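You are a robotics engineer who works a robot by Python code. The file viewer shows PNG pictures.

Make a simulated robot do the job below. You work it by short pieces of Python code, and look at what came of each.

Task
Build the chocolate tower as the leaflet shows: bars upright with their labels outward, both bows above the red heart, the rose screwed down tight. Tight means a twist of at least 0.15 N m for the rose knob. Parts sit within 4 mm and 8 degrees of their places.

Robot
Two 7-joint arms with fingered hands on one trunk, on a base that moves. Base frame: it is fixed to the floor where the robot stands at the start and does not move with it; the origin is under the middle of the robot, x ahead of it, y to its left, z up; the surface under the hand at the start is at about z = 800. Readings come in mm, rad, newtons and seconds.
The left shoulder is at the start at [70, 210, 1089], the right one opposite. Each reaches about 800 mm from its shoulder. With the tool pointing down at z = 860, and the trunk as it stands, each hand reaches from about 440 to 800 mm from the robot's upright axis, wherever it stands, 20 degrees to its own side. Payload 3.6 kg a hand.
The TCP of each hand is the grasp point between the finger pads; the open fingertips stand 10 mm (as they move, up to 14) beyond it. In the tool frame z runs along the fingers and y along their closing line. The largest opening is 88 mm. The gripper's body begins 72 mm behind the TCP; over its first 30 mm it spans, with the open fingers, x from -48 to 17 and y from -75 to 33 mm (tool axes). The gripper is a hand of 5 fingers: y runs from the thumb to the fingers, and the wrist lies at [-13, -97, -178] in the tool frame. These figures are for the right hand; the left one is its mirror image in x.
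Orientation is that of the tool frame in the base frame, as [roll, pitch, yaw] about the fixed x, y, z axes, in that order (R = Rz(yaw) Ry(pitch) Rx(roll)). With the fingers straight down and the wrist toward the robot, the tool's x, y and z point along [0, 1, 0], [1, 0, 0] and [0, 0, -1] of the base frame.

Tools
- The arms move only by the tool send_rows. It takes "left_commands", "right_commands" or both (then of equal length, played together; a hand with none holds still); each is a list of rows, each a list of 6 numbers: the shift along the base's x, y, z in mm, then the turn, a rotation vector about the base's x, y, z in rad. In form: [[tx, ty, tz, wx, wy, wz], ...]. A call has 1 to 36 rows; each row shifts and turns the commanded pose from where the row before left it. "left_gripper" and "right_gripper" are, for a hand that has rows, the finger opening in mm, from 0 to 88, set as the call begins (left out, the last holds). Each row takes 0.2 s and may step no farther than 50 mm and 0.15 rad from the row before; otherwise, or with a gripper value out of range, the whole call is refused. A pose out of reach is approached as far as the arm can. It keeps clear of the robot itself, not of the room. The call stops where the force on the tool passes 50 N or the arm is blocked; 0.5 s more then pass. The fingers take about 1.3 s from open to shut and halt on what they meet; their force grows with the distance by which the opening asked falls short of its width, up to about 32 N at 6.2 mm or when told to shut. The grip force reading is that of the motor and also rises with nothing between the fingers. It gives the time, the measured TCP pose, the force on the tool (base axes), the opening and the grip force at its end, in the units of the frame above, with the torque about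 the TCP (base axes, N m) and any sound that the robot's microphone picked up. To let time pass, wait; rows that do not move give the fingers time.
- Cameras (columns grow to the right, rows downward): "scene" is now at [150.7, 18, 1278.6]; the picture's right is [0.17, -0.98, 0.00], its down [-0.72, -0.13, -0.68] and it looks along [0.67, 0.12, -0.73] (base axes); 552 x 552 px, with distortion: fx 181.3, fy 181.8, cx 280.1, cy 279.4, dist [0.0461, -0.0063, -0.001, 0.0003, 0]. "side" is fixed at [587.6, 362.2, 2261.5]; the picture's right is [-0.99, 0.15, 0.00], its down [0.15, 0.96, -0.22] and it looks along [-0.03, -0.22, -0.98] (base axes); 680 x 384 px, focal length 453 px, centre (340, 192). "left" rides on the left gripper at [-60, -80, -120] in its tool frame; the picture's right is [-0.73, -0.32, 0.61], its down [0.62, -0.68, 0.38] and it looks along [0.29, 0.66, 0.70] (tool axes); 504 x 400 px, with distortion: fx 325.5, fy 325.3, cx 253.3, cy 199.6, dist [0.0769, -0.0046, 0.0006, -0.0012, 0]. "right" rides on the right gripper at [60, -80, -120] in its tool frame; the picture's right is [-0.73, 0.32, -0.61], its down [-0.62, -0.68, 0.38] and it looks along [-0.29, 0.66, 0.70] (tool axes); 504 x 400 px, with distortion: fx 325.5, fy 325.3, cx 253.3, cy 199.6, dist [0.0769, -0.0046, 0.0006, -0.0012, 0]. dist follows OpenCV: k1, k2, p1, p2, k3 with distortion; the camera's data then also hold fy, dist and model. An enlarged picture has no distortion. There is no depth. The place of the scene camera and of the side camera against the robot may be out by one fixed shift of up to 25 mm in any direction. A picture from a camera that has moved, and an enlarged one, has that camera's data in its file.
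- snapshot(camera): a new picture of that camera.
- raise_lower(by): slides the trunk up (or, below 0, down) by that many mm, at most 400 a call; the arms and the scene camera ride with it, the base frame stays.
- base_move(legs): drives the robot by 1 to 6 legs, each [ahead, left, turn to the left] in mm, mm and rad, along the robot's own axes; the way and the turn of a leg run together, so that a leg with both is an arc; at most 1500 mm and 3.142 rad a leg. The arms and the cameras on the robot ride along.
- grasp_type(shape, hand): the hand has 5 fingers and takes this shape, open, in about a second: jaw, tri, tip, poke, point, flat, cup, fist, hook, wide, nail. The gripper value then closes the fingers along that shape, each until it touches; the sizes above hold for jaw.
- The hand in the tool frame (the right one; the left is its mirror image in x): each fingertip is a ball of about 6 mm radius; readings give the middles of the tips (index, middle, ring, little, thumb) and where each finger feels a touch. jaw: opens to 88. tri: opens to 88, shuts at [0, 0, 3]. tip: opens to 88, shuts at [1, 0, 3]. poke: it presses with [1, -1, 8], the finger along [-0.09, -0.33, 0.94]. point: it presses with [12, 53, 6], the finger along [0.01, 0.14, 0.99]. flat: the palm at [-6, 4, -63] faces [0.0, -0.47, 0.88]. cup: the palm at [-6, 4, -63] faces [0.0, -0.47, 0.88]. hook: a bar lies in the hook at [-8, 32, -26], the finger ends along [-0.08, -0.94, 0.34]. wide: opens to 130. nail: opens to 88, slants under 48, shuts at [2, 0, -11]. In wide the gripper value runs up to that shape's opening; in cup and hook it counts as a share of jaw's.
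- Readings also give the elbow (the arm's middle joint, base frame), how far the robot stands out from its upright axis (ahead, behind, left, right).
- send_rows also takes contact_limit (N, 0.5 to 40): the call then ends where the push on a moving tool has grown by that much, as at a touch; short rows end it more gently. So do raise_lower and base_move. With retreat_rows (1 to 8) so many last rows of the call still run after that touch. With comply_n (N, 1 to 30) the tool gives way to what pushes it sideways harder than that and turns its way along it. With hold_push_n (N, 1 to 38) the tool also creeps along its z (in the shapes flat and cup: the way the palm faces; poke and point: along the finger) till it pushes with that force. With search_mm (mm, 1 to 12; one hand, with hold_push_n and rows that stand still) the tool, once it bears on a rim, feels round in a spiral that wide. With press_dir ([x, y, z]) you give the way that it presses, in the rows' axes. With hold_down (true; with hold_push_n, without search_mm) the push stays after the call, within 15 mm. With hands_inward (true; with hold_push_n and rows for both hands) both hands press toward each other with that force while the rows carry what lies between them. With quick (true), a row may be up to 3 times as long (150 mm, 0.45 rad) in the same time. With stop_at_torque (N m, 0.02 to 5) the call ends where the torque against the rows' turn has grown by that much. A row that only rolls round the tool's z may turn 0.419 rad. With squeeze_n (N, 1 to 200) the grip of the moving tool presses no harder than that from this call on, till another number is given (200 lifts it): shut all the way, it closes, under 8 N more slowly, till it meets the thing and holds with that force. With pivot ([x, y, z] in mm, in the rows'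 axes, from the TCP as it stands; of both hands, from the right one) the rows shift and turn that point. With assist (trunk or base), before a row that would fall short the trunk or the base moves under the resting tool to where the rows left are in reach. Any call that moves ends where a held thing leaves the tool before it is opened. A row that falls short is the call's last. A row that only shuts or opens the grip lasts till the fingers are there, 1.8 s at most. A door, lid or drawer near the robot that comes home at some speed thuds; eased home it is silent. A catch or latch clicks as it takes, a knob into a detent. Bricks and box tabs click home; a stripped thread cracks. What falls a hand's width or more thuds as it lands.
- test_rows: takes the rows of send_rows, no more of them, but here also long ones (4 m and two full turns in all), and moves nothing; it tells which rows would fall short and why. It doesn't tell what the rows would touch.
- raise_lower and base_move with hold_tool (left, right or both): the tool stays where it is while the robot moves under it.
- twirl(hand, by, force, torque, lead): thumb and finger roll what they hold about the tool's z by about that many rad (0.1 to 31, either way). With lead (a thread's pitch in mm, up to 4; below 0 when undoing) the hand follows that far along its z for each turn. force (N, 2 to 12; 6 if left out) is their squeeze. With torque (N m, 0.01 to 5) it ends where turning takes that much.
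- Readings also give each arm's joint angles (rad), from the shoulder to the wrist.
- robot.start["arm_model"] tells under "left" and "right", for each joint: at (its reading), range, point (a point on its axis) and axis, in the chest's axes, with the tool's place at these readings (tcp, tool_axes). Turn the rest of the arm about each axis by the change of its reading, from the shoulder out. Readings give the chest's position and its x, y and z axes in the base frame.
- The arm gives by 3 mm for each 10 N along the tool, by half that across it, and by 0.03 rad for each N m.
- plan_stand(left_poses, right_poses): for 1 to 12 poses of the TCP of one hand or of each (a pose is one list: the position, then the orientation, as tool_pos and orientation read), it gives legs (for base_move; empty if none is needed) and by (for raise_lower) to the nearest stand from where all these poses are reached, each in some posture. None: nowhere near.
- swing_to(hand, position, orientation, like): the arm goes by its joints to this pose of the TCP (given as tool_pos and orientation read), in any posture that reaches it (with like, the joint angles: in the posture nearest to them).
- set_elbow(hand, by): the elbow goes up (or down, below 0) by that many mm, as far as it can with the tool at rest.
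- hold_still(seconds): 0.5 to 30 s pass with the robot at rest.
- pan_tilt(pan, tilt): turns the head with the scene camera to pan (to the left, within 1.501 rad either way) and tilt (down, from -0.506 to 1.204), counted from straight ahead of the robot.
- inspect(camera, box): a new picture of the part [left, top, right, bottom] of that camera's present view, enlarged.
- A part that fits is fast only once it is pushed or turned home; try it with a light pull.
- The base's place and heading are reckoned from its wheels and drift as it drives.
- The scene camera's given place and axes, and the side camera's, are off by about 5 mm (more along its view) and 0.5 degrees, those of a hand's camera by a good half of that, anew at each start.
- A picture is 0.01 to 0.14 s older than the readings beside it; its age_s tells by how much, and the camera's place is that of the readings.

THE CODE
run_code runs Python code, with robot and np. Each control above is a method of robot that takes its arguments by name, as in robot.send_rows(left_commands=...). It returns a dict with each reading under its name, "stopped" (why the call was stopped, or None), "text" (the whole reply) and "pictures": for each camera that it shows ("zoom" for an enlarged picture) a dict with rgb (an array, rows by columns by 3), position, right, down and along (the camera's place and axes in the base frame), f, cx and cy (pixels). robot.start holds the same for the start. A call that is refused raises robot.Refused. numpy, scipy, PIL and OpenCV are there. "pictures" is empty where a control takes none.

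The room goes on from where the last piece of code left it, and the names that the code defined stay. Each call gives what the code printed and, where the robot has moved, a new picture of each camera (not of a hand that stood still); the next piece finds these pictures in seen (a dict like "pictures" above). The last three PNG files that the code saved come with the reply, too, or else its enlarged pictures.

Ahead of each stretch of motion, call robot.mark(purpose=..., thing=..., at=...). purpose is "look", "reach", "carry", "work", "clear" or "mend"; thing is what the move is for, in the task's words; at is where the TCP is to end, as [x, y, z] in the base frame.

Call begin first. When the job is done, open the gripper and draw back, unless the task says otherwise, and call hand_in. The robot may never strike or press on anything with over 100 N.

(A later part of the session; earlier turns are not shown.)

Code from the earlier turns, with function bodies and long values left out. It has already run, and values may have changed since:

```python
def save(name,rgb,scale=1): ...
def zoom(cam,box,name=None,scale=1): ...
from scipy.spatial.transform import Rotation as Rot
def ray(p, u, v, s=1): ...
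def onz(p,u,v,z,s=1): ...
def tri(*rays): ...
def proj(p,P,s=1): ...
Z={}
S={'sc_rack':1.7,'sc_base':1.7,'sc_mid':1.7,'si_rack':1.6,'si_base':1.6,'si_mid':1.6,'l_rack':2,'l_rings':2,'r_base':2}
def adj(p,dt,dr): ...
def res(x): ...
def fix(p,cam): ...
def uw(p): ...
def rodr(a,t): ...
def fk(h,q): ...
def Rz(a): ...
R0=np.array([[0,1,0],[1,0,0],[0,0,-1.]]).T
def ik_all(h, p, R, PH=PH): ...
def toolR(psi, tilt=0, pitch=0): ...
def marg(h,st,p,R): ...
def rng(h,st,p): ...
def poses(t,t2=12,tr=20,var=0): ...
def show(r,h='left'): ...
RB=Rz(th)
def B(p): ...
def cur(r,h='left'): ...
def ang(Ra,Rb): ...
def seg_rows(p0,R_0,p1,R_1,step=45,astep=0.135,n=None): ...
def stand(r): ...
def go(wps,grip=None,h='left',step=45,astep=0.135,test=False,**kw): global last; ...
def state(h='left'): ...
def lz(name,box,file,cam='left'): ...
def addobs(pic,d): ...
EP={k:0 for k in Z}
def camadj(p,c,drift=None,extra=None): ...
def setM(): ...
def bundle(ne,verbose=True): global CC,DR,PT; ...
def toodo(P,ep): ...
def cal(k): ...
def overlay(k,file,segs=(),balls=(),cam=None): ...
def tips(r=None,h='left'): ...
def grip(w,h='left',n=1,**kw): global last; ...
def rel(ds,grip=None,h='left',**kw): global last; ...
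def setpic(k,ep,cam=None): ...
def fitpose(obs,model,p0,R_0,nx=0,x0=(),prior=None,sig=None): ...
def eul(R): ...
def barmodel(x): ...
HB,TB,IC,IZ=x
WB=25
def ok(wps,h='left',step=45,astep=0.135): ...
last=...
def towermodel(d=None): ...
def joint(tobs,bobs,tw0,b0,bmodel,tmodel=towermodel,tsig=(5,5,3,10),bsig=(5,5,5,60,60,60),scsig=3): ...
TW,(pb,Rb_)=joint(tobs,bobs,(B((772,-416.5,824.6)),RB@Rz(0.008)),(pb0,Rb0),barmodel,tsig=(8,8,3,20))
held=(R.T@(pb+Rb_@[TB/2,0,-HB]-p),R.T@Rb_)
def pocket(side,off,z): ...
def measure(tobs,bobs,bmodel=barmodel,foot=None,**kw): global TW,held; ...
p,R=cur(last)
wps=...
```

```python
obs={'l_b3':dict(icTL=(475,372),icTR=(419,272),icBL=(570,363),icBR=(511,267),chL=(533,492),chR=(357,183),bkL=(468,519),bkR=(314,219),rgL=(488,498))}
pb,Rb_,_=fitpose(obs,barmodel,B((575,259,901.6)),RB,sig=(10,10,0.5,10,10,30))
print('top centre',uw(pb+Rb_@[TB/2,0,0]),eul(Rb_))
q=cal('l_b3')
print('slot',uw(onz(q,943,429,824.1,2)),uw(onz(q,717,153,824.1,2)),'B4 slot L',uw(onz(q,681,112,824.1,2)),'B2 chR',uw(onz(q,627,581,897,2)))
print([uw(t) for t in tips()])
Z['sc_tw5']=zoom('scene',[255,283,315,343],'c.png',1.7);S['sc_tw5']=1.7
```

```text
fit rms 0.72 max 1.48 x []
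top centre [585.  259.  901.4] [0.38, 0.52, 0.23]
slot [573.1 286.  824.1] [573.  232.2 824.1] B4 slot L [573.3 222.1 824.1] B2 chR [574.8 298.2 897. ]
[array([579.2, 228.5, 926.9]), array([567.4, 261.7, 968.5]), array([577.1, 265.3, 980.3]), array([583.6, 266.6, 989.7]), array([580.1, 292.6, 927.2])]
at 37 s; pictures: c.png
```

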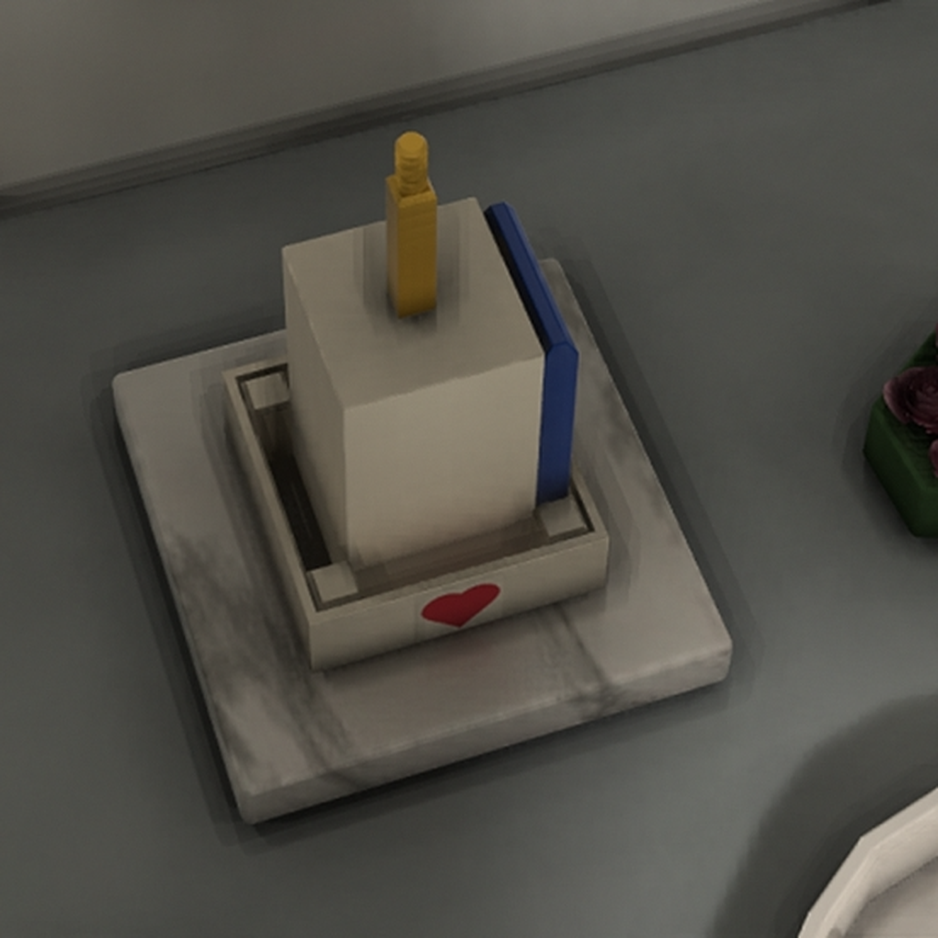

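```python
print(TB,HB,WB,IC,IZ)
pb,Rb_,_=fitpose(obs,barmodel,B((575,259,901.6)),RB,sig=(10,10,1,100,100,100))
print(uw(pb),'top centre',uw(pb+Rb_@[TB/2,0,0]),eul(Rb_),'at slot',uw(pb+Rb_@[0,0,-77]))
for n,zz in (('chL',897),('chR',897),('bkL',901.4),('bkR',901.4),('icTL',895.3),('icBL',879.2)): print(n,uw(onz(q,*obs['l_b3'][n],zz,2)))
def barsegs(pb,Rb,m=None):
    m=m or barmodel(());P=lambda n:pb+Rb@np.array(m[n],float)
    return [(P(a_),P(b_)) for a_,b_ in [('chL','chR'),('chL','botL'),('chR','botR'),('botL','botR'),('botL','botLb'),('bkL','bkR'),('icTL','icTR'),('icTL','icBL'),('icBL','icBR')]]
overlay('l_b3','a.png',segs=barsegs(pb,Rb_),balls=[(t,5.85) for t in tips()])
```

```text
9.515627419744241 90.24059605977207 25 8.091928595563177 6.118992847109923
fit rms 0.62 max 1.61 x []
[580.6 258.8 901.4] top centre [585.3 258.9 901.2] [0.48, 1.79, 0.36] at slot [578.2 259.3 824.4]
chL [580.4 283.9 897. ]
chR [580.7 234.3 897. ]
bkL [587.7 282.6 901.4]
bkR [587.4 235.3 901.4]
icTL [580.5 267.  895.3]
icBL [579.6 267.1 879.2]
at 37 s; pictures: a.png
```

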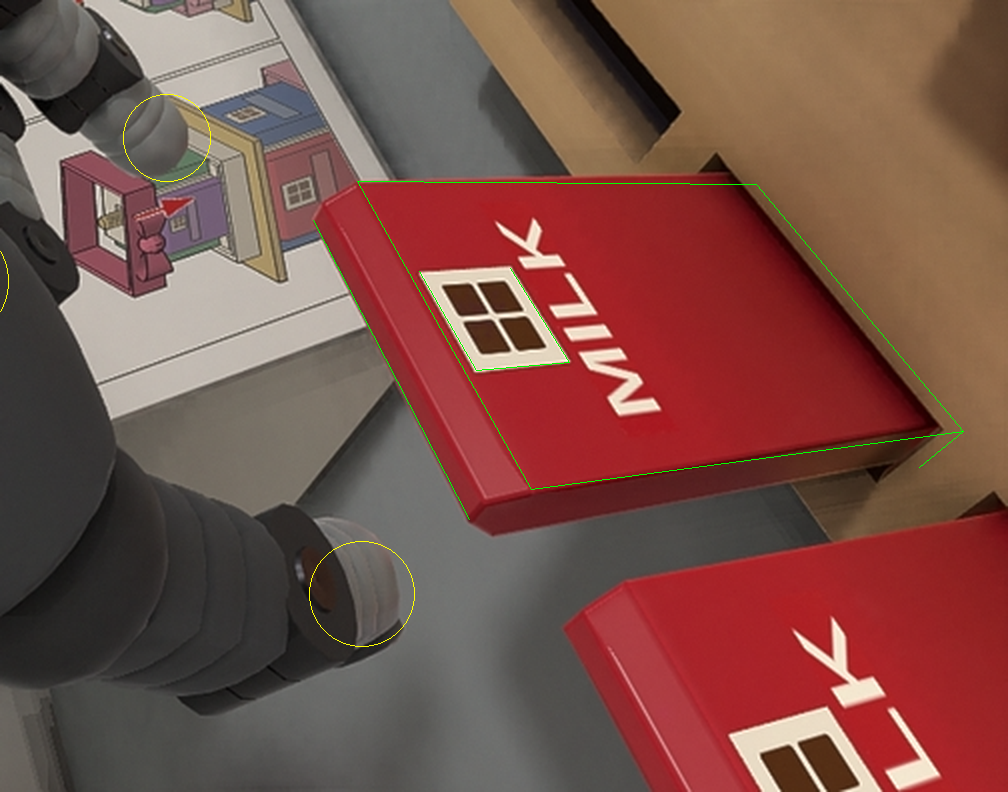

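```python
print(uw(onz(q,935,428,824,2)),uw(onz(q,735,172,824,2)))
go([((582.8,259,912),toolR(-90,26),2),((582.8,259,895),toolR(-90,26),4)],contact_limit=3)
lz('l_tip3',[205,180,400,380],'a.png')
```

```text
[574.  285.2 824. ] [572.7 236.8 824. ]
stopped: None | t 39.5 | pos [539.2, 341.0, 895.6] [-3.139, -0.454, 0.143] | F [-0.1, -0.1, -0.6] M [0.01, -0.03, -0.03] | w 52.7 0.1
  q [1.939, 2.37, -2.327, 1.274, 2.293, -1.168, -2.623] elbow [276.8, 254.5, 1214.9] tips [-0.4, 30.7, 3.2] [0.3, -33.4, 3.4] {}
  table pose [583.2 258.6 895.6] psi,tilt,pitch [-90.2  26.    0.1]
at 40 s; pictures: scene, left, side, a.png
```

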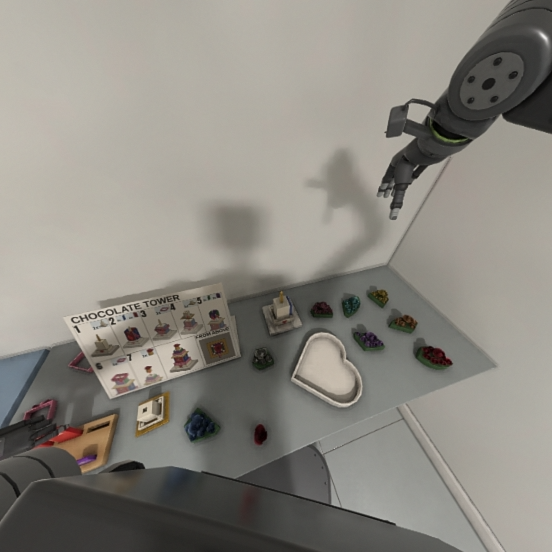

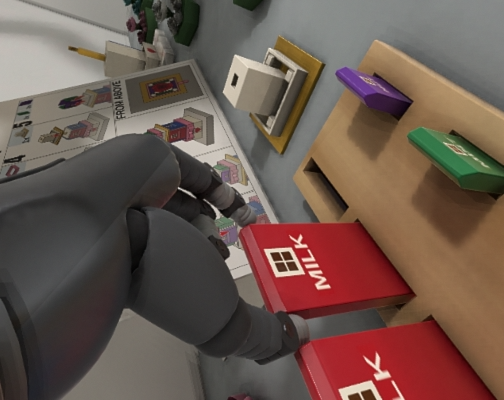

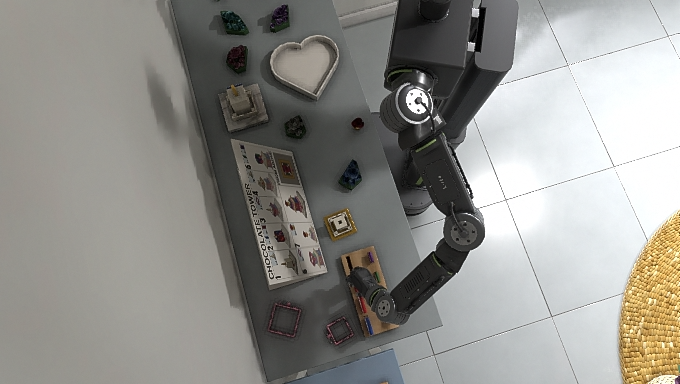

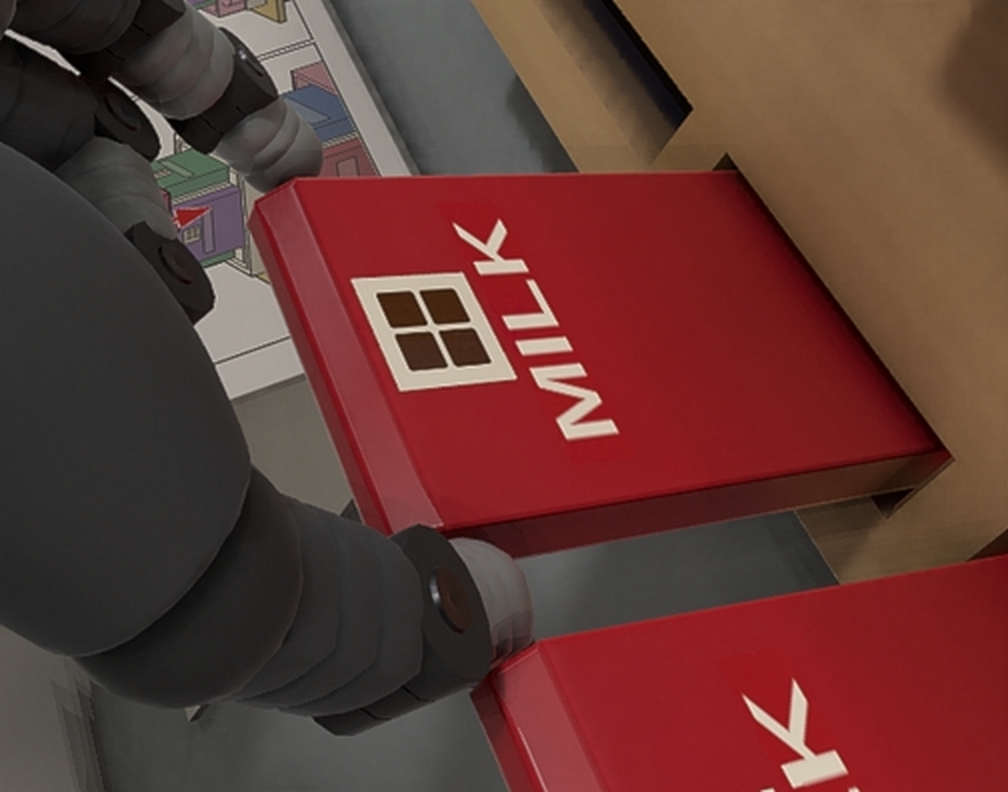

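```python
grip(0,squeeze_n=10)
p,R=cur(last);Rb_=RB@Rot.from_euler('y',4.5,degrees=True).as_matrix();top=B((585.3,259,901.3))
held=(R.T@(top+Rb_@[0,0,-HB]-p),R.T@Rb_);print(held[0])
wps=[((584.2,258.6,908),None,2),((586,258.6,930),None,1),((595,245,985),toolR(-90,26),2),((630,130,995),toolR(-84,24)),((665,0,985),toolR(-75,14)),((678,-200,985),toolR(-70,14)),((705,-375,985),toolR(-86,28)),pocket('front',42,60)+(2,),pocket('front',36,37)+(2,)]
if 43<last['left_gripper_width']<51 and ok(wps):
    robot.mark(purpose='carry',thing='red bar (front)',at=B(pocket('front',32,2)[0]).tolist())
    go(wps)
    lz('l_h5',[225,195,430,345],'a.png')
    lz('l_tw5',[330,170,480,350],'b.png')
    Z['sc_tw5']=zoom('scene',[255,283,315,343],'c.png',1.7);S['sc_tw5']=1.7
    EP.update(l_tw5=2,sc_tw5=2,l_h5=2);setM()
```

```text
stopped: None | t 40.8 | pos [539.3, 340.8, 895.6] [-3.139, -0.454, 0.143] | F [0.6, 0.6, 0.6] M [-0.01, -0.01, 0.04] | w 44.2 9.6
  q [1.941, 2.37, -2.327, 1.274, 2.293, -1.168, -2.623] elbow [276.8, 254.5, 1214.9] tips [-0.6, 28.8, 3.4] [-0.6, -29.7, 3.4] {'left_touch': [[-1.1, 24.2, 3.3], None, None, None, [0.5, -26.0, 2.6]]}
  table pose [583.3 258.4 895.6] psi,tilt,pitch [-90.2  26.    0.1]
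[-41.5  -0.4  73.5]
25 every row is in reach
stopped: None | t 47.0 | pos [783.9, -309.3, 942.2] [3.136, -0.53, 0.155] | F [-1.4, -0.5, 0.0] M [0.02, 0.0, -0.02] | w 43.5 9.8
  q [1.279, 0.607, -1.861, 1.768, 0.367, -0.73, 0.518] elbow [666.7, 42.7, 1223.2] tips [-1.1, 27.4, 3.7] [1.3, -30.3, 3.0] {'left_touch': [[-0.9, 23.4, 3.3], None, None, None, [1.1, -26.0, 2.7]]}
  table pose [ 730.3 -420.5  942.2] psi,tilt,pitch [-89.5  30.4  -0.3]
at 47 s; pictures: scene, left, side, a.png, b.png, c.png
```

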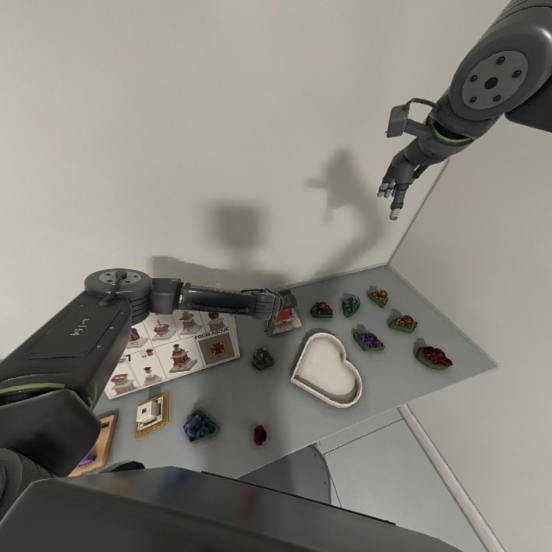

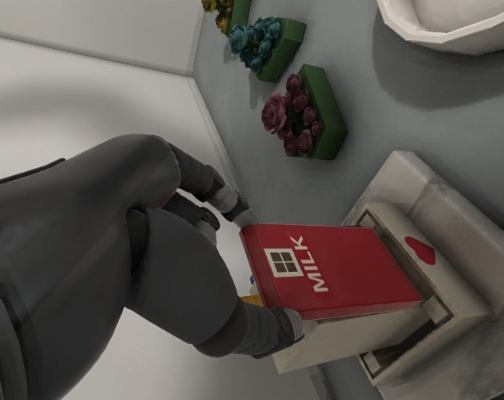

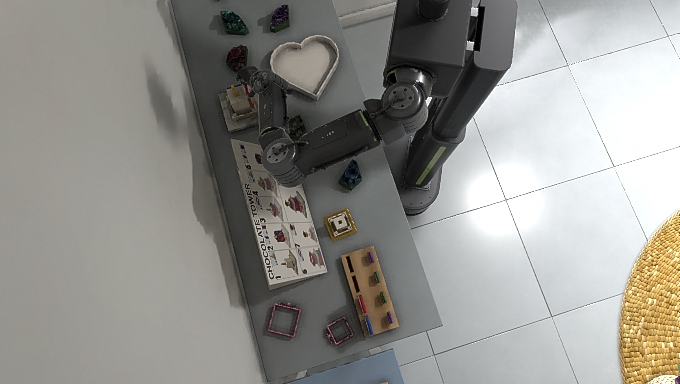

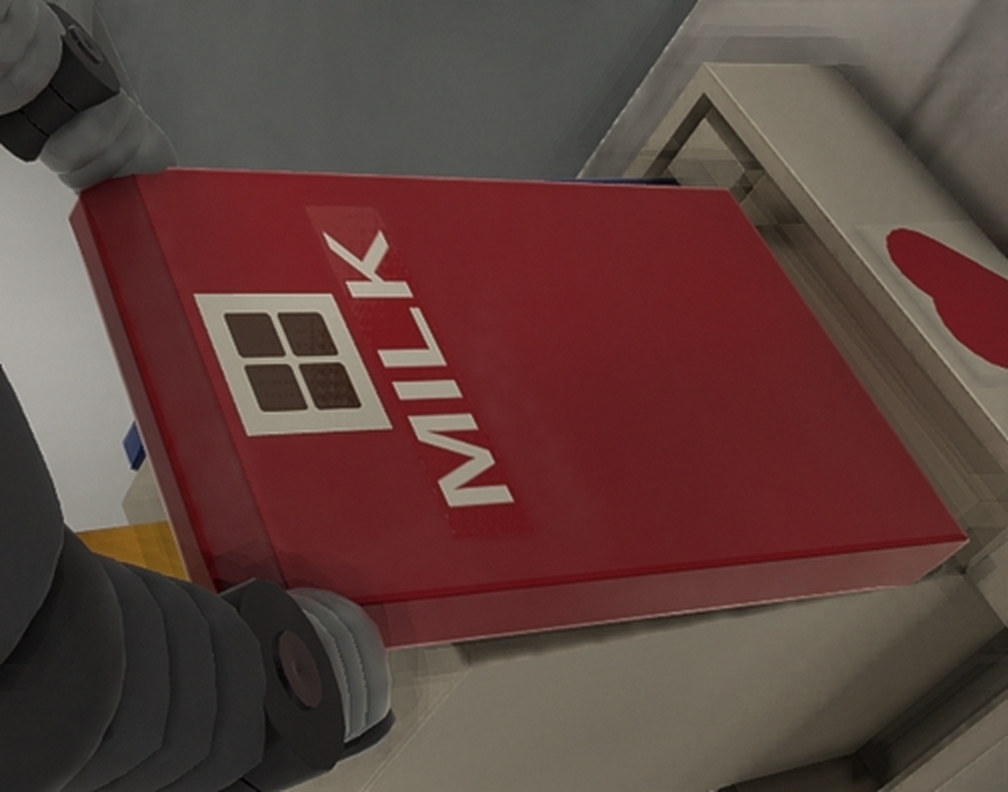

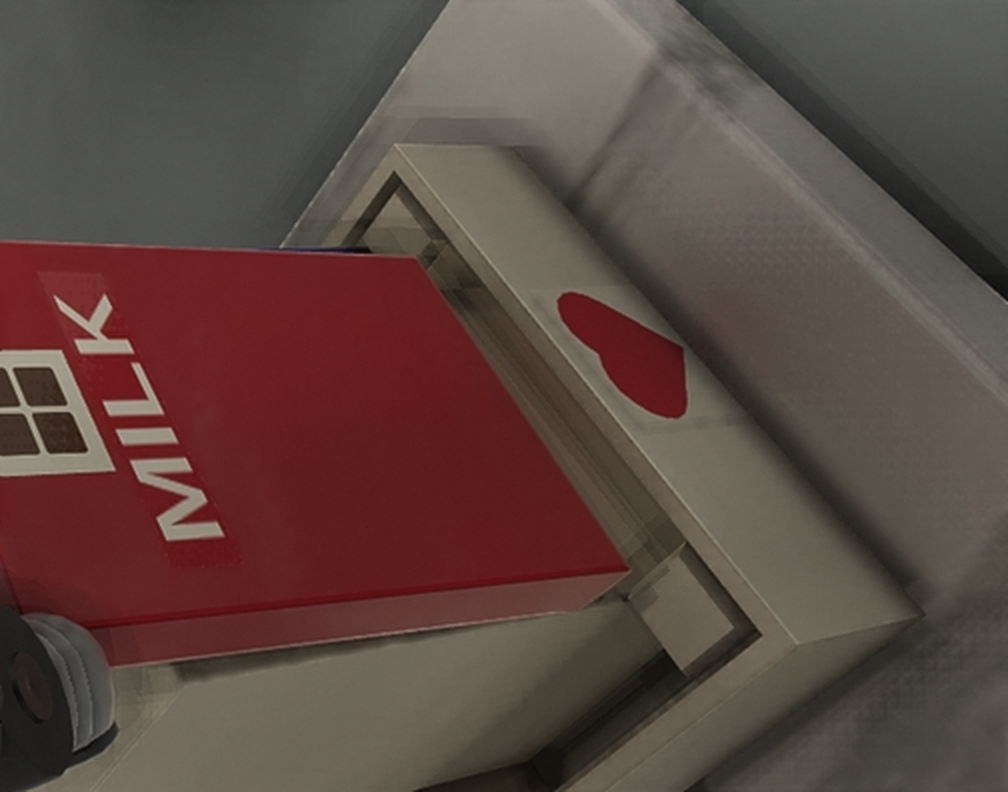

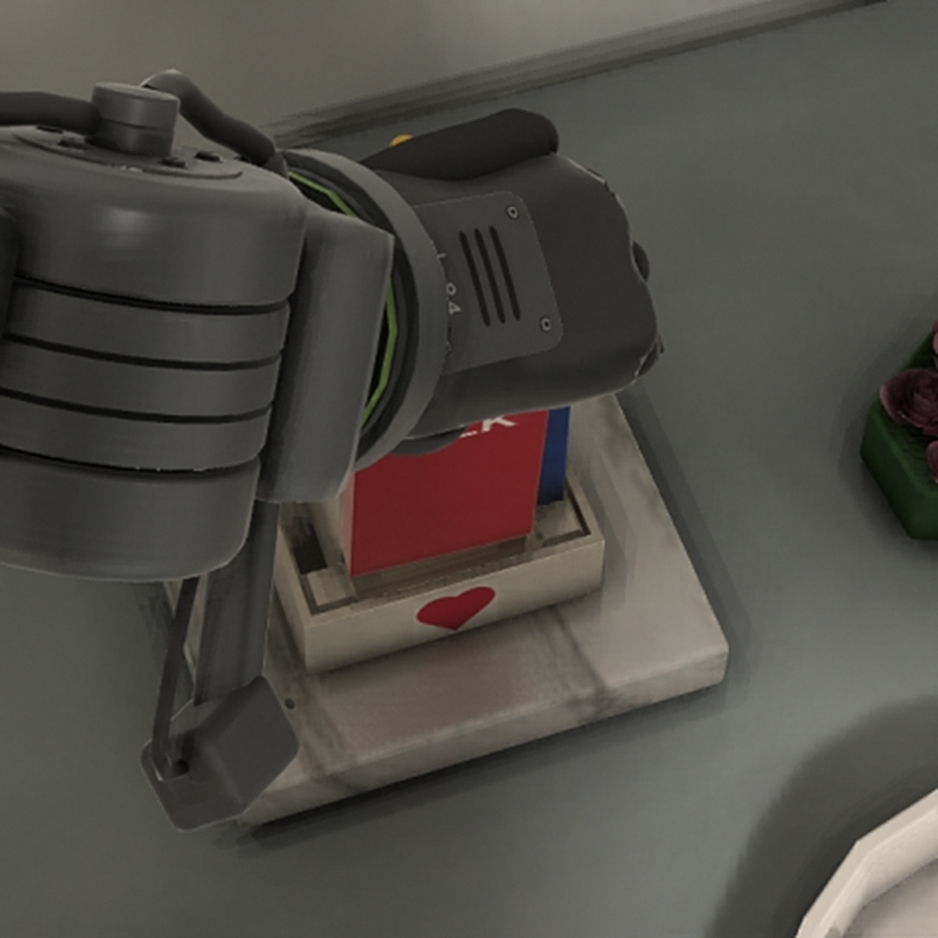

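```python
tobs={'l_tw5':dict(tray_FL=(796,645),trayb_FL=(922,616),tray_FR=(395,144),trayb_FR=(511,147)),
      'l_h5':dict(tray_FR=(706,64),core_FL=(470,668)),
      'sc_tw5':dict(tray_FL=(305,621),tray_FR=(603,539),trayb_FL=(311,675),trayb_FR=(601,592))}
bobs={'l_h5':dict(icTL=(247,436),icTR=(194,294),icBL=(393,429),icBR=(332,293),chR=(136,174),bkR=(69,217),botL=(969,539),botR=(729,190),botLb=(912,584)),
      'sc_tw5':dict(botL=(351,575),botR=(533,532))}
measure(tobs,bobs,tsig=(2,2,2,6))
for z_ in (30,0):
    pp,RR=pocket('front',32,z_);print(pp,np.round(Rot.from_matrix(RR@R0.T).as_euler('ZXY',degrees=True),1))
```

```text
l_tw5 {'tray_FL': [-0.1, 0.1], 'trayb_FL': [0.2, 0.0], 'tray_FR': [0.2, 0.2], 'trayb_FR': [0.4, 0.1]}
  l_h5 {'tray_FR': [-0.0, 0.1], 'core_FL': [-0.4, -0.5]}
  sc_tw5 {'tray_FL': [0.3, 1.2], 'tray_FR': [0.3, 0.2], 'trayb_FL': [-0.7, -0.4], 'trayb_FR': [-0.4, -0.8]}
  l_h5 {'icTL': [0.0, -0.0], 'icTR': [0.0, 0.1], 'icBL': [-0.0, -0.0], 'icBR': [0.1, 0.2], 'chR': [-0.5, -0.6], 'bkR': [0.3, 0.2], 'botL': [-0.0, 0.0], 'botR': [0.0, -0.0], 'botLb': [0.0, 0.1]}
  sc_tw5 {'botL': [0.3, 0.0], 'botR': [-0.0, -0.1]}
tower [ 770.4 -418.8  823.9] [0.35, 0.0, 0.0] | part [ 730.6 -419.9  947.2] [-1.21, -1.95, 1.98] | scene shift [1.1 1.4 0.1]
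foot in tool [-35.9  -3.9  77.4] foot in tower [-31.9   2.   33.4] top in tower [-35.1  -1.  123.5]
[ 733.2 -419.8  939.1] [-86.9  28.3  -2.5]
[ 733.2 -419.8  909.1] [-86.9  28.3  -2.5]
at 47 s; pictures: none, as the robot has not moved
```

```python
go([pocket('front',32.2,30)+(2,),pocket('front',32,19)+(2,),pocket('front',31.8,6)+(3,),pocket('front',31.8,-1)+(3,)],contact_limit=3)
p,R=cur(last);print('foot in tower',TW[1].T@(p+R@held[0]-TW[0]))
lz('l_h6',[225,150,470,370],'a.png')
```

```text
stopped: stopped in row 10 (left hand): the force on the tool changed by as much as was asked; the commanded pose now lies on the row's line, as far along as the tool got | t 49.9 | pos [788.2, -307.3, 913.0] [3.102, -0.497, 0.196] | F [0.5, -0.5, 0.5] M [0.01, 0.04, -0.01] | w 42.2 9.8
  q [1.19, 0.6, -1.829, 1.688, 0.3, -0.66, 0.557] elbow [658.3, 43.2, 1202.0] tips [1.1, 26.9, 4.4] [1.1, -29.6, 2.3] {'left_touch': [[1.1, 24.4, 4.1], None, None, None, [-0.5, -25.9, 2.3]]}
  table pose [ 734.9 -419.1  913. ] psi,tilt,pitch [-87.2  28.5  -2.3]
foot in tower [-30.2   0.9   3.9]
at 50 s; pictures: scene, left, side, a.png
```

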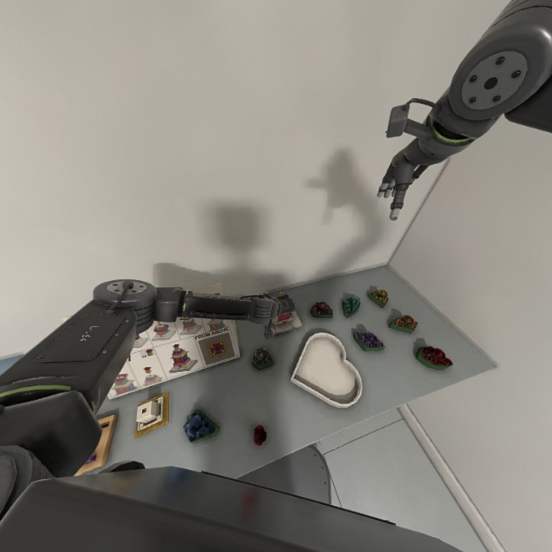

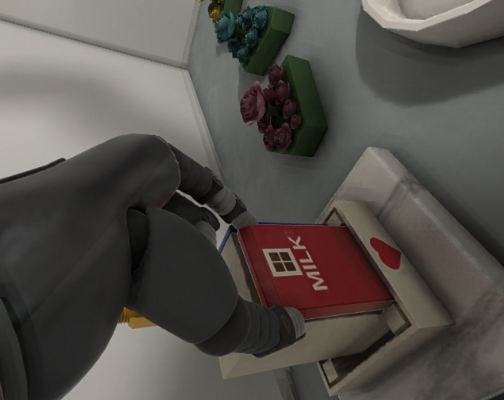

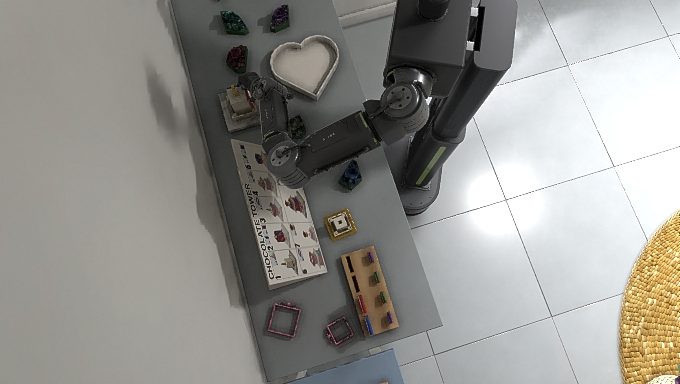

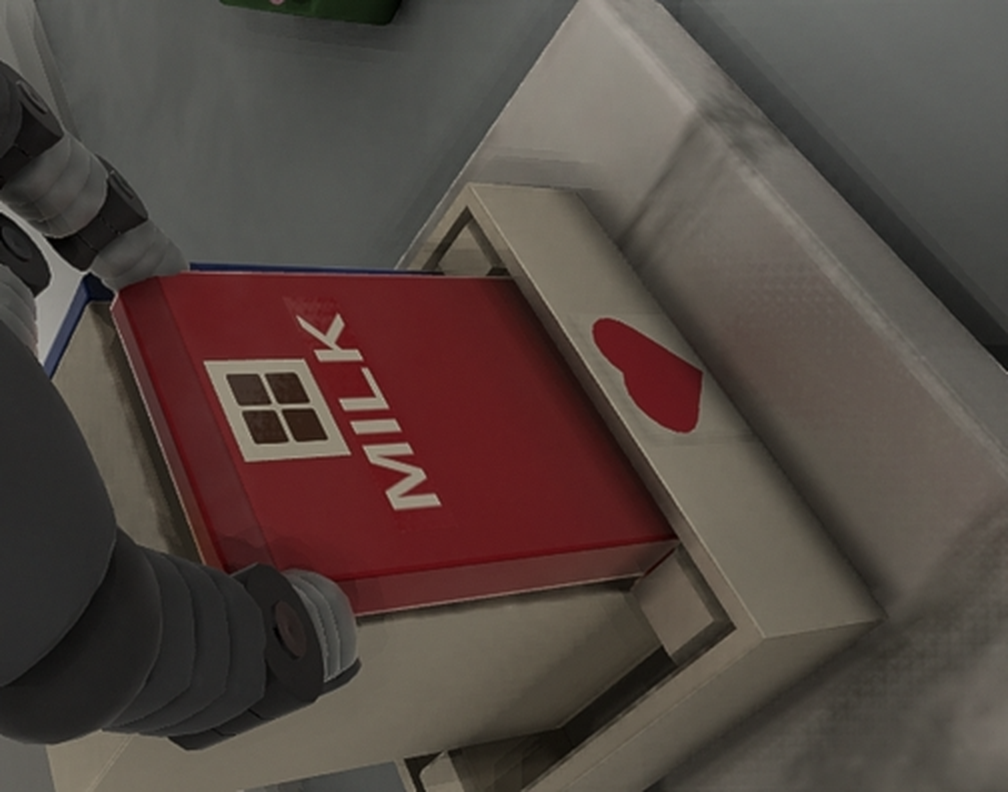

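```python
robot.mark(purpose='clear',thing='red bar (front)',at=B((733,-419,945)).tolist())
grip(54)
wps=[((734,-419,940),None,2),((705,-375,975),toolR(-82,20)),((680,-200,975),toolR(-65,6)),((668,0,975),toolR(-45,0)),((635,160,975),toolR(10,0)),((590,300,955),toolR(78,0)),((581,322,940),toolR(90,0),2),((581,322,928),toolR(90,0),1)]
if ok(wps):
    robot.mark(purpose='reach',thing='red bar (back)',at=B((581,322,896)).tolist())
    go(wps,grip=52)
    lz('l_b2',[215,185,460,385],'a.png');EP['l_b2']=2;setM()
```

```text
stopped: None | t 51.4 | pos [788.2, -307.1, 912.7] [3.102, -0.497, 0.196] | F [-0.5, -0.4, -0.2] M [0.02, 0.01, 0.0] | w 56.2 0.0
  q [1.189, 0.6, -1.829, 1.688, 0.298, -0.66, 0.557] elbow [657.0, 45.9, 1198.6] tips [0.5, 32.5, 3.5] [0.2, -33.7, 3.3] {}
  table pose [ 734.9 -418.9  912.7] psi,tilt,pitch [-87.2  28.5  -2.3]
33 every row is in reach
stopped: None | t 59.5 | pos [527.3, 400.9, 926.5] [3.139, -0.002, -2.992] | F [-0.5, 0.2, 0.7] M [0.0, 0.06, -0.01] | w 51.8 0.1
  q [1.569, 2.215, -2.264, 1.833, 0.648, -1.147, 2.122] elbow [303.8, 277.0, 1287.9] tips [-0.1, 31.8, 3.8] [0.3, -31.6, 3.0] {}
  table pose [580.2 319.6 926.5] psi,tilt,pitch [90.2  0.1 -0.1]
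at 59 s; pictures: scene, left, side, a.png
```

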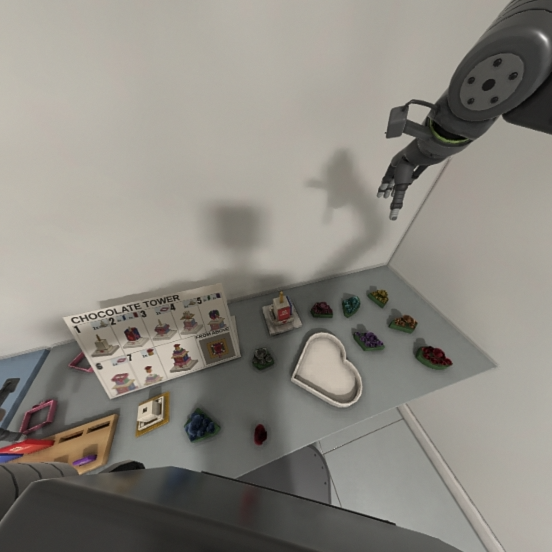

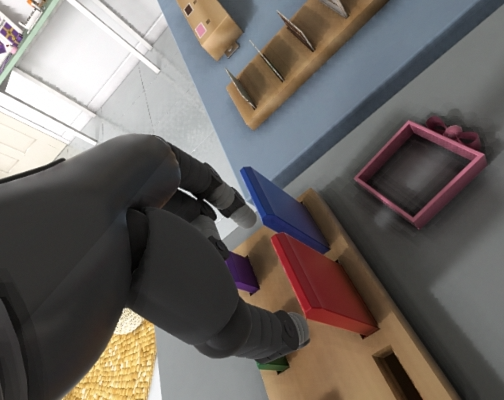

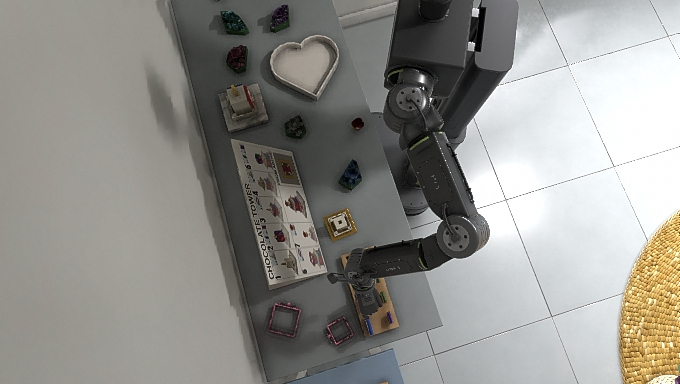

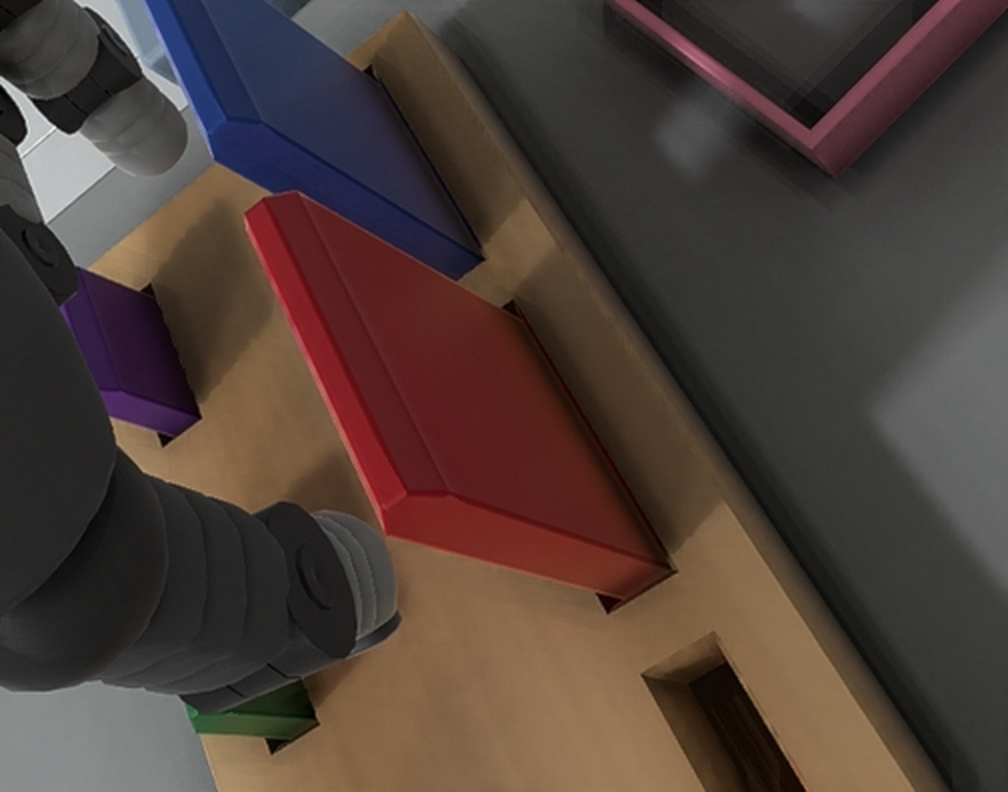

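```python
q=cal('l_b2')
for n,uv,zz in [('rgR',(385,511),901.3),('bkR',(407,491),901.3),('rgL',(245,214),901.3),('bkL',(266,197),901.3),('cbR',(447,492),897),('cbL',(298,192),897),('chR',(387,534),897),
  ('slot bR',(677,572),824.1),('slot fR',(609,613),824.1),('slot bL',(513,300),824.1),('B3slot fL',(642,675),824.1),('B3slot bL',(714,631),824.1),('B1 bkR',(229,119),901.3),('B1 rgR',(211,135),901.3),('B1 cbR',(262,120),897),('bar at slot bR',(662,565),824)]:
    print(n,uw(onz(q,*uv,zz,2)))
lz('l_sring',[345,100,500,240],'b.png');EP['l_sring']=2;setM()
Z['sc_tw6']=zoom('scene',[255,283,315,343],'c.png',1.7)
```

```text
rgR [578.6 300.2 901.3]
bkR [582.3 300.7 901.3]
rgL [578.4 347.4 901.3]
bkL [582.4 347.5 901.3]
cbR [585.3 299.6 897. ]
cbL [585.6 347.8 897. ]
chR [575.8 299.4 897. ]
slot bR [586.8 297.3 824.1]
slot fR [573.8 297.3 824.1]
slot bL [586.9 350.7 824.1]
B3slot fL [573.6 287.3 824.1]
B3slot bL [587.  287.6 824.1]
B1 bkR [582.5 363.1 901.3]
B1 rgR [578.7 362.9 901.3]
B1 cbR [585.6 362.4 897. ]
bar at slot bR [585.3 299.3 824. ]
at 59 s; pictures: b.png, c.png
```

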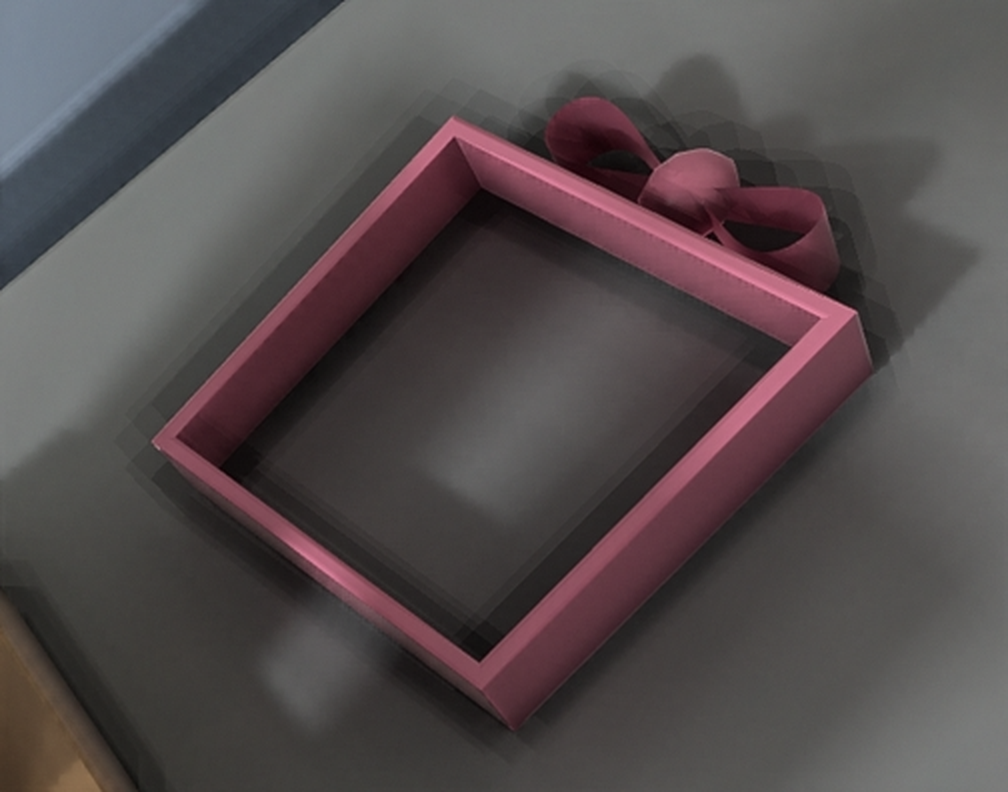

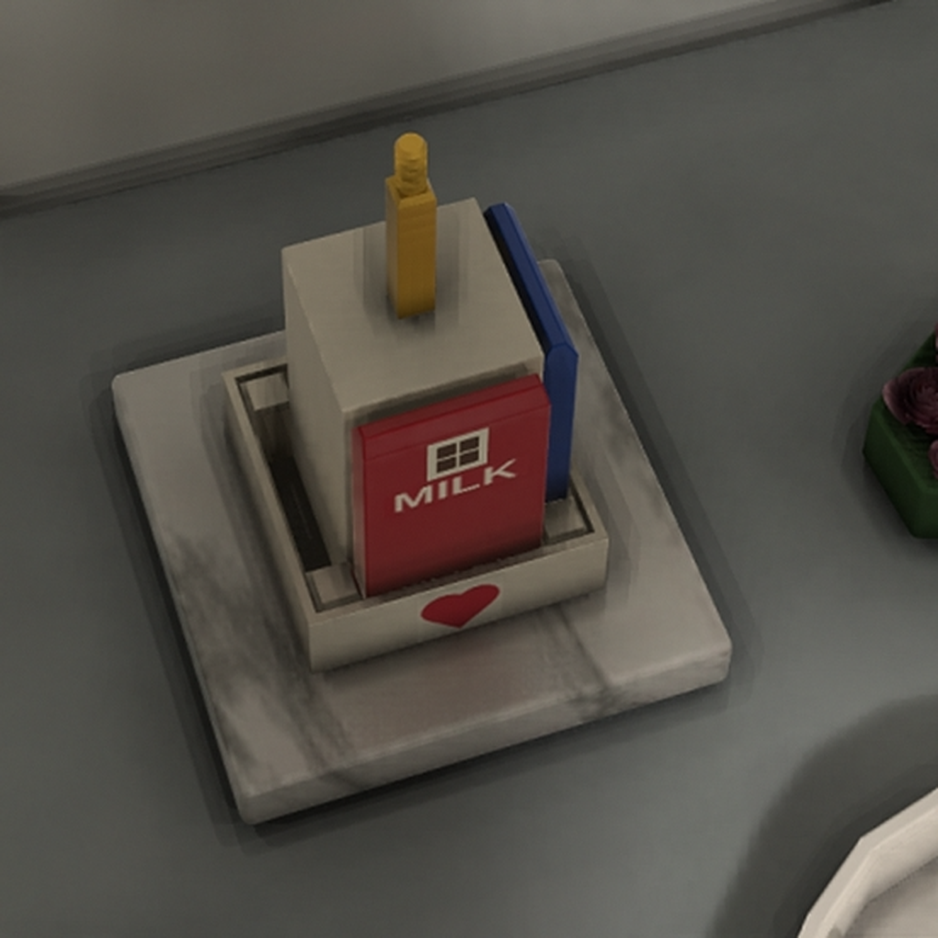

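```python
go([((580.7,323.8,914),toolR(90,0),2),((580.7,323.8,895.6),toolR(90,0),4)],contact_limit=3)
lz('l_tip4',[205,170,400,380],'a.png')
```

```text
stopped: None | t 61.4 | pos [525.1, 406.9, 895.6] [-3.141, 0.004, -2.989] | F [0.2, -0.7, 0.5] M [0.04, -0.03, -0.03] | w 51.8 0.1
  q [1.637, 2.161, -2.395, 1.737, 0.616, -1.072, 2.175] elbow [316.8, 281.6, 1274.1] tips [-0.1, 31.8, 3.8] [0.3, -31.6, 3.0] {}
  table pose [578.9 325.8 895.6] psi,tilt,pitch [90.3 -0.2  0. ]
at 61 s; pictures: scene, left, side, a.png
```

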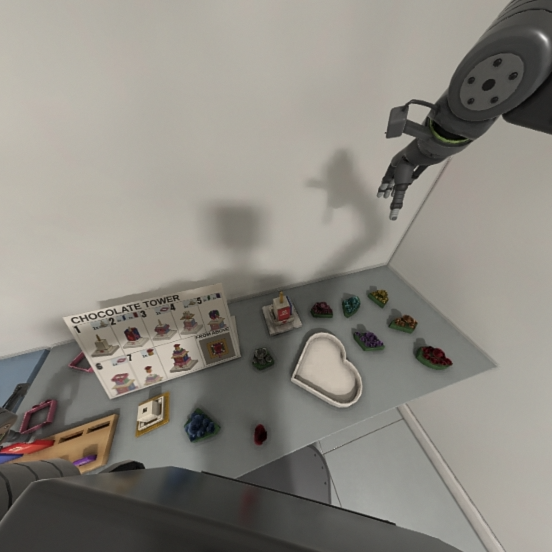

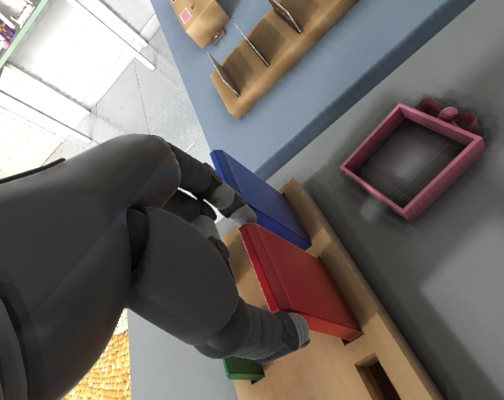

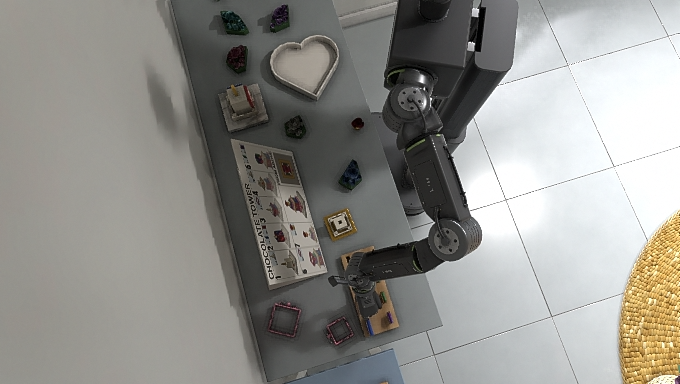

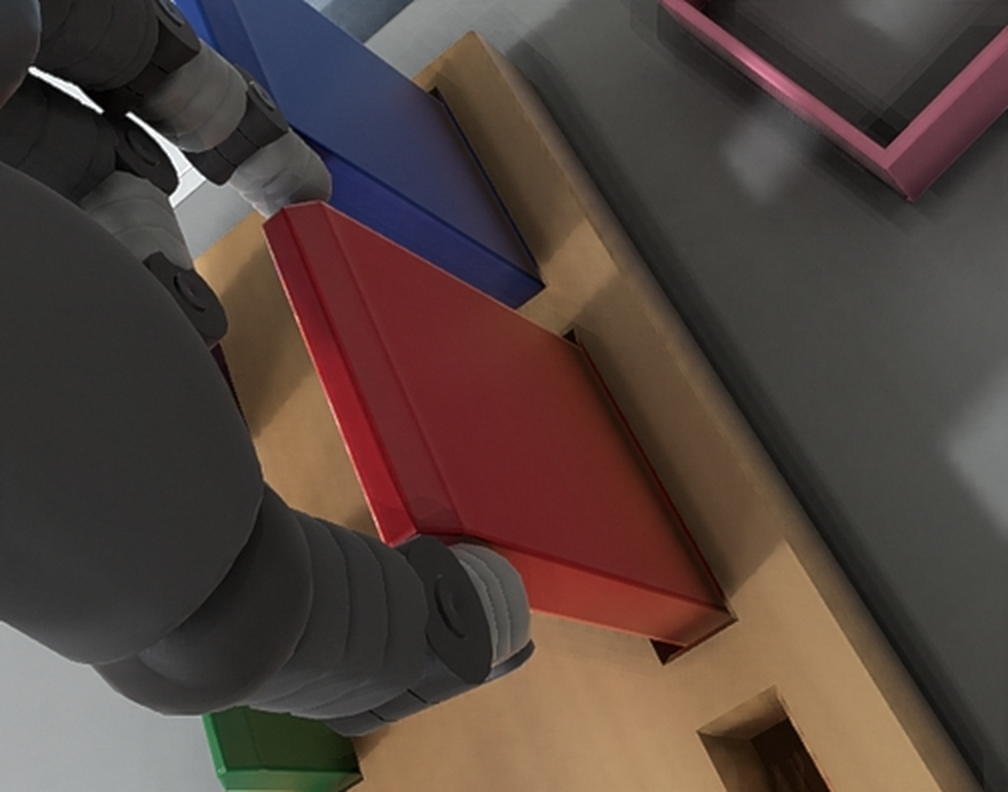

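```python
EP['l_tip4']=2;setM();q=cal('l_tip4')
for n,uv,zz in [('rgR',(385,545),901.3),('bkR',(416,533),901.3),('rgL',(263,224),901.3),('bkL',(286,205),901.3),('cbR',(465,533),897),('cbL',(323,201),897),('slot bR',(737,621),824.1),('slot fR',(664,664),824.1),('bar at slot bR',(724,608),824)]:
    print(n,uw(onz(q,*uv,zz,2)))
print([uw(t) for t in tips()][::4])
```

```text
rgR [577.2 300.9 901.3]
bkR [581.2 300.  901.3]
rgL [577.5 347.4 901.3]
bkL [581.7 347.4 901.3]
cbR [584.5 298.9 897. ]
cbL [584.9 347.6 897. ]
slot bR [585.5 296.5 824.1]
slot fR [572.3 296.6 824.1]
bar at slot bR [584.7 298.9 824. ]
[array([578.8, 357.6, 891.8]), array([578.8, 294.2, 892.6])]
at 61 s; pictures: none, as the robot has not moved
```

```python
rel([(0.3,-1.6,0),(0,0,0),(0,0,0),(0,0,0)],grip=0,squeeze_n=10)
p,R=cur(last);Rb_=RB.copy();top=B((579.4,uw(p)[1],901.3))
held=(R.T@(top+Rb_@[0,0,-HB]-p),R.T@Rb_);print(held[0])
c0=uw(p)
wps=[(c0+[0,0,13],None,2),(c0+[0,0,35],None,1),((590,300,990),toolR(80,0),2),((630,160,1000),toolR(10,-6)),((662,0,1000),toolR(-45,-10)),((680,-200,1005),toolR(-70,-6)),((735,-360,1025),toolR(-88,0)),((805,-375,1025),toolR(-90,0),2),((815,-412,1005),toolR(-90,0),2),pocket('back',42,65)+(2,),pocket('back',36,39)+(2,)]
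go_ok=43<last['left_gripper_width']<51 and ok(wps)
```

```text
stopped: None | t 62.8 | pos [527.9, 407.0, 895.0] [-3.141, 0.004, -2.989] | F [0.5, -0.9, 0.6] M [0.0, 0.0, -0.01] | w 44.3 9.7
  q [1.639, 2.159, -2.396, 1.742, 0.614, -1.075, 2.18] elbow [317.1, 282.4, 1275.3] tips [-0.3, 28.9, 3.5] [0.2, -29.4, 2.5] {'left_touch': [[-0.7, 25.1, 2.0], None, None, None, [-0.2, -24.5, 3.0]]}
  table pose [581.7 325.5 895. ] psi,tilt,pitch [90.3 -0.2  0. ]
[ 2.6  0.1 83.9]
Traceback (most recent call last):
  File "code51", line 7, in <module>
    go_ok=43<last['left_gripper_width']<51 and ok(wps)
                                               ~~^^^^^
  File "code33", line 13, in ok
    t=robot.test_rows(**{h+'_commands':rows})['text'];print(len(rows),t.split('\n')[0]);return t.startswith('every row')
      ~~~~~~~~~~~~~~~^^^^^^^^^^^^^^^^^^^^^^^^
Refused: the rows must be a list of 1 to 36 entries
at 63 s; pictures: scene, left, side
```

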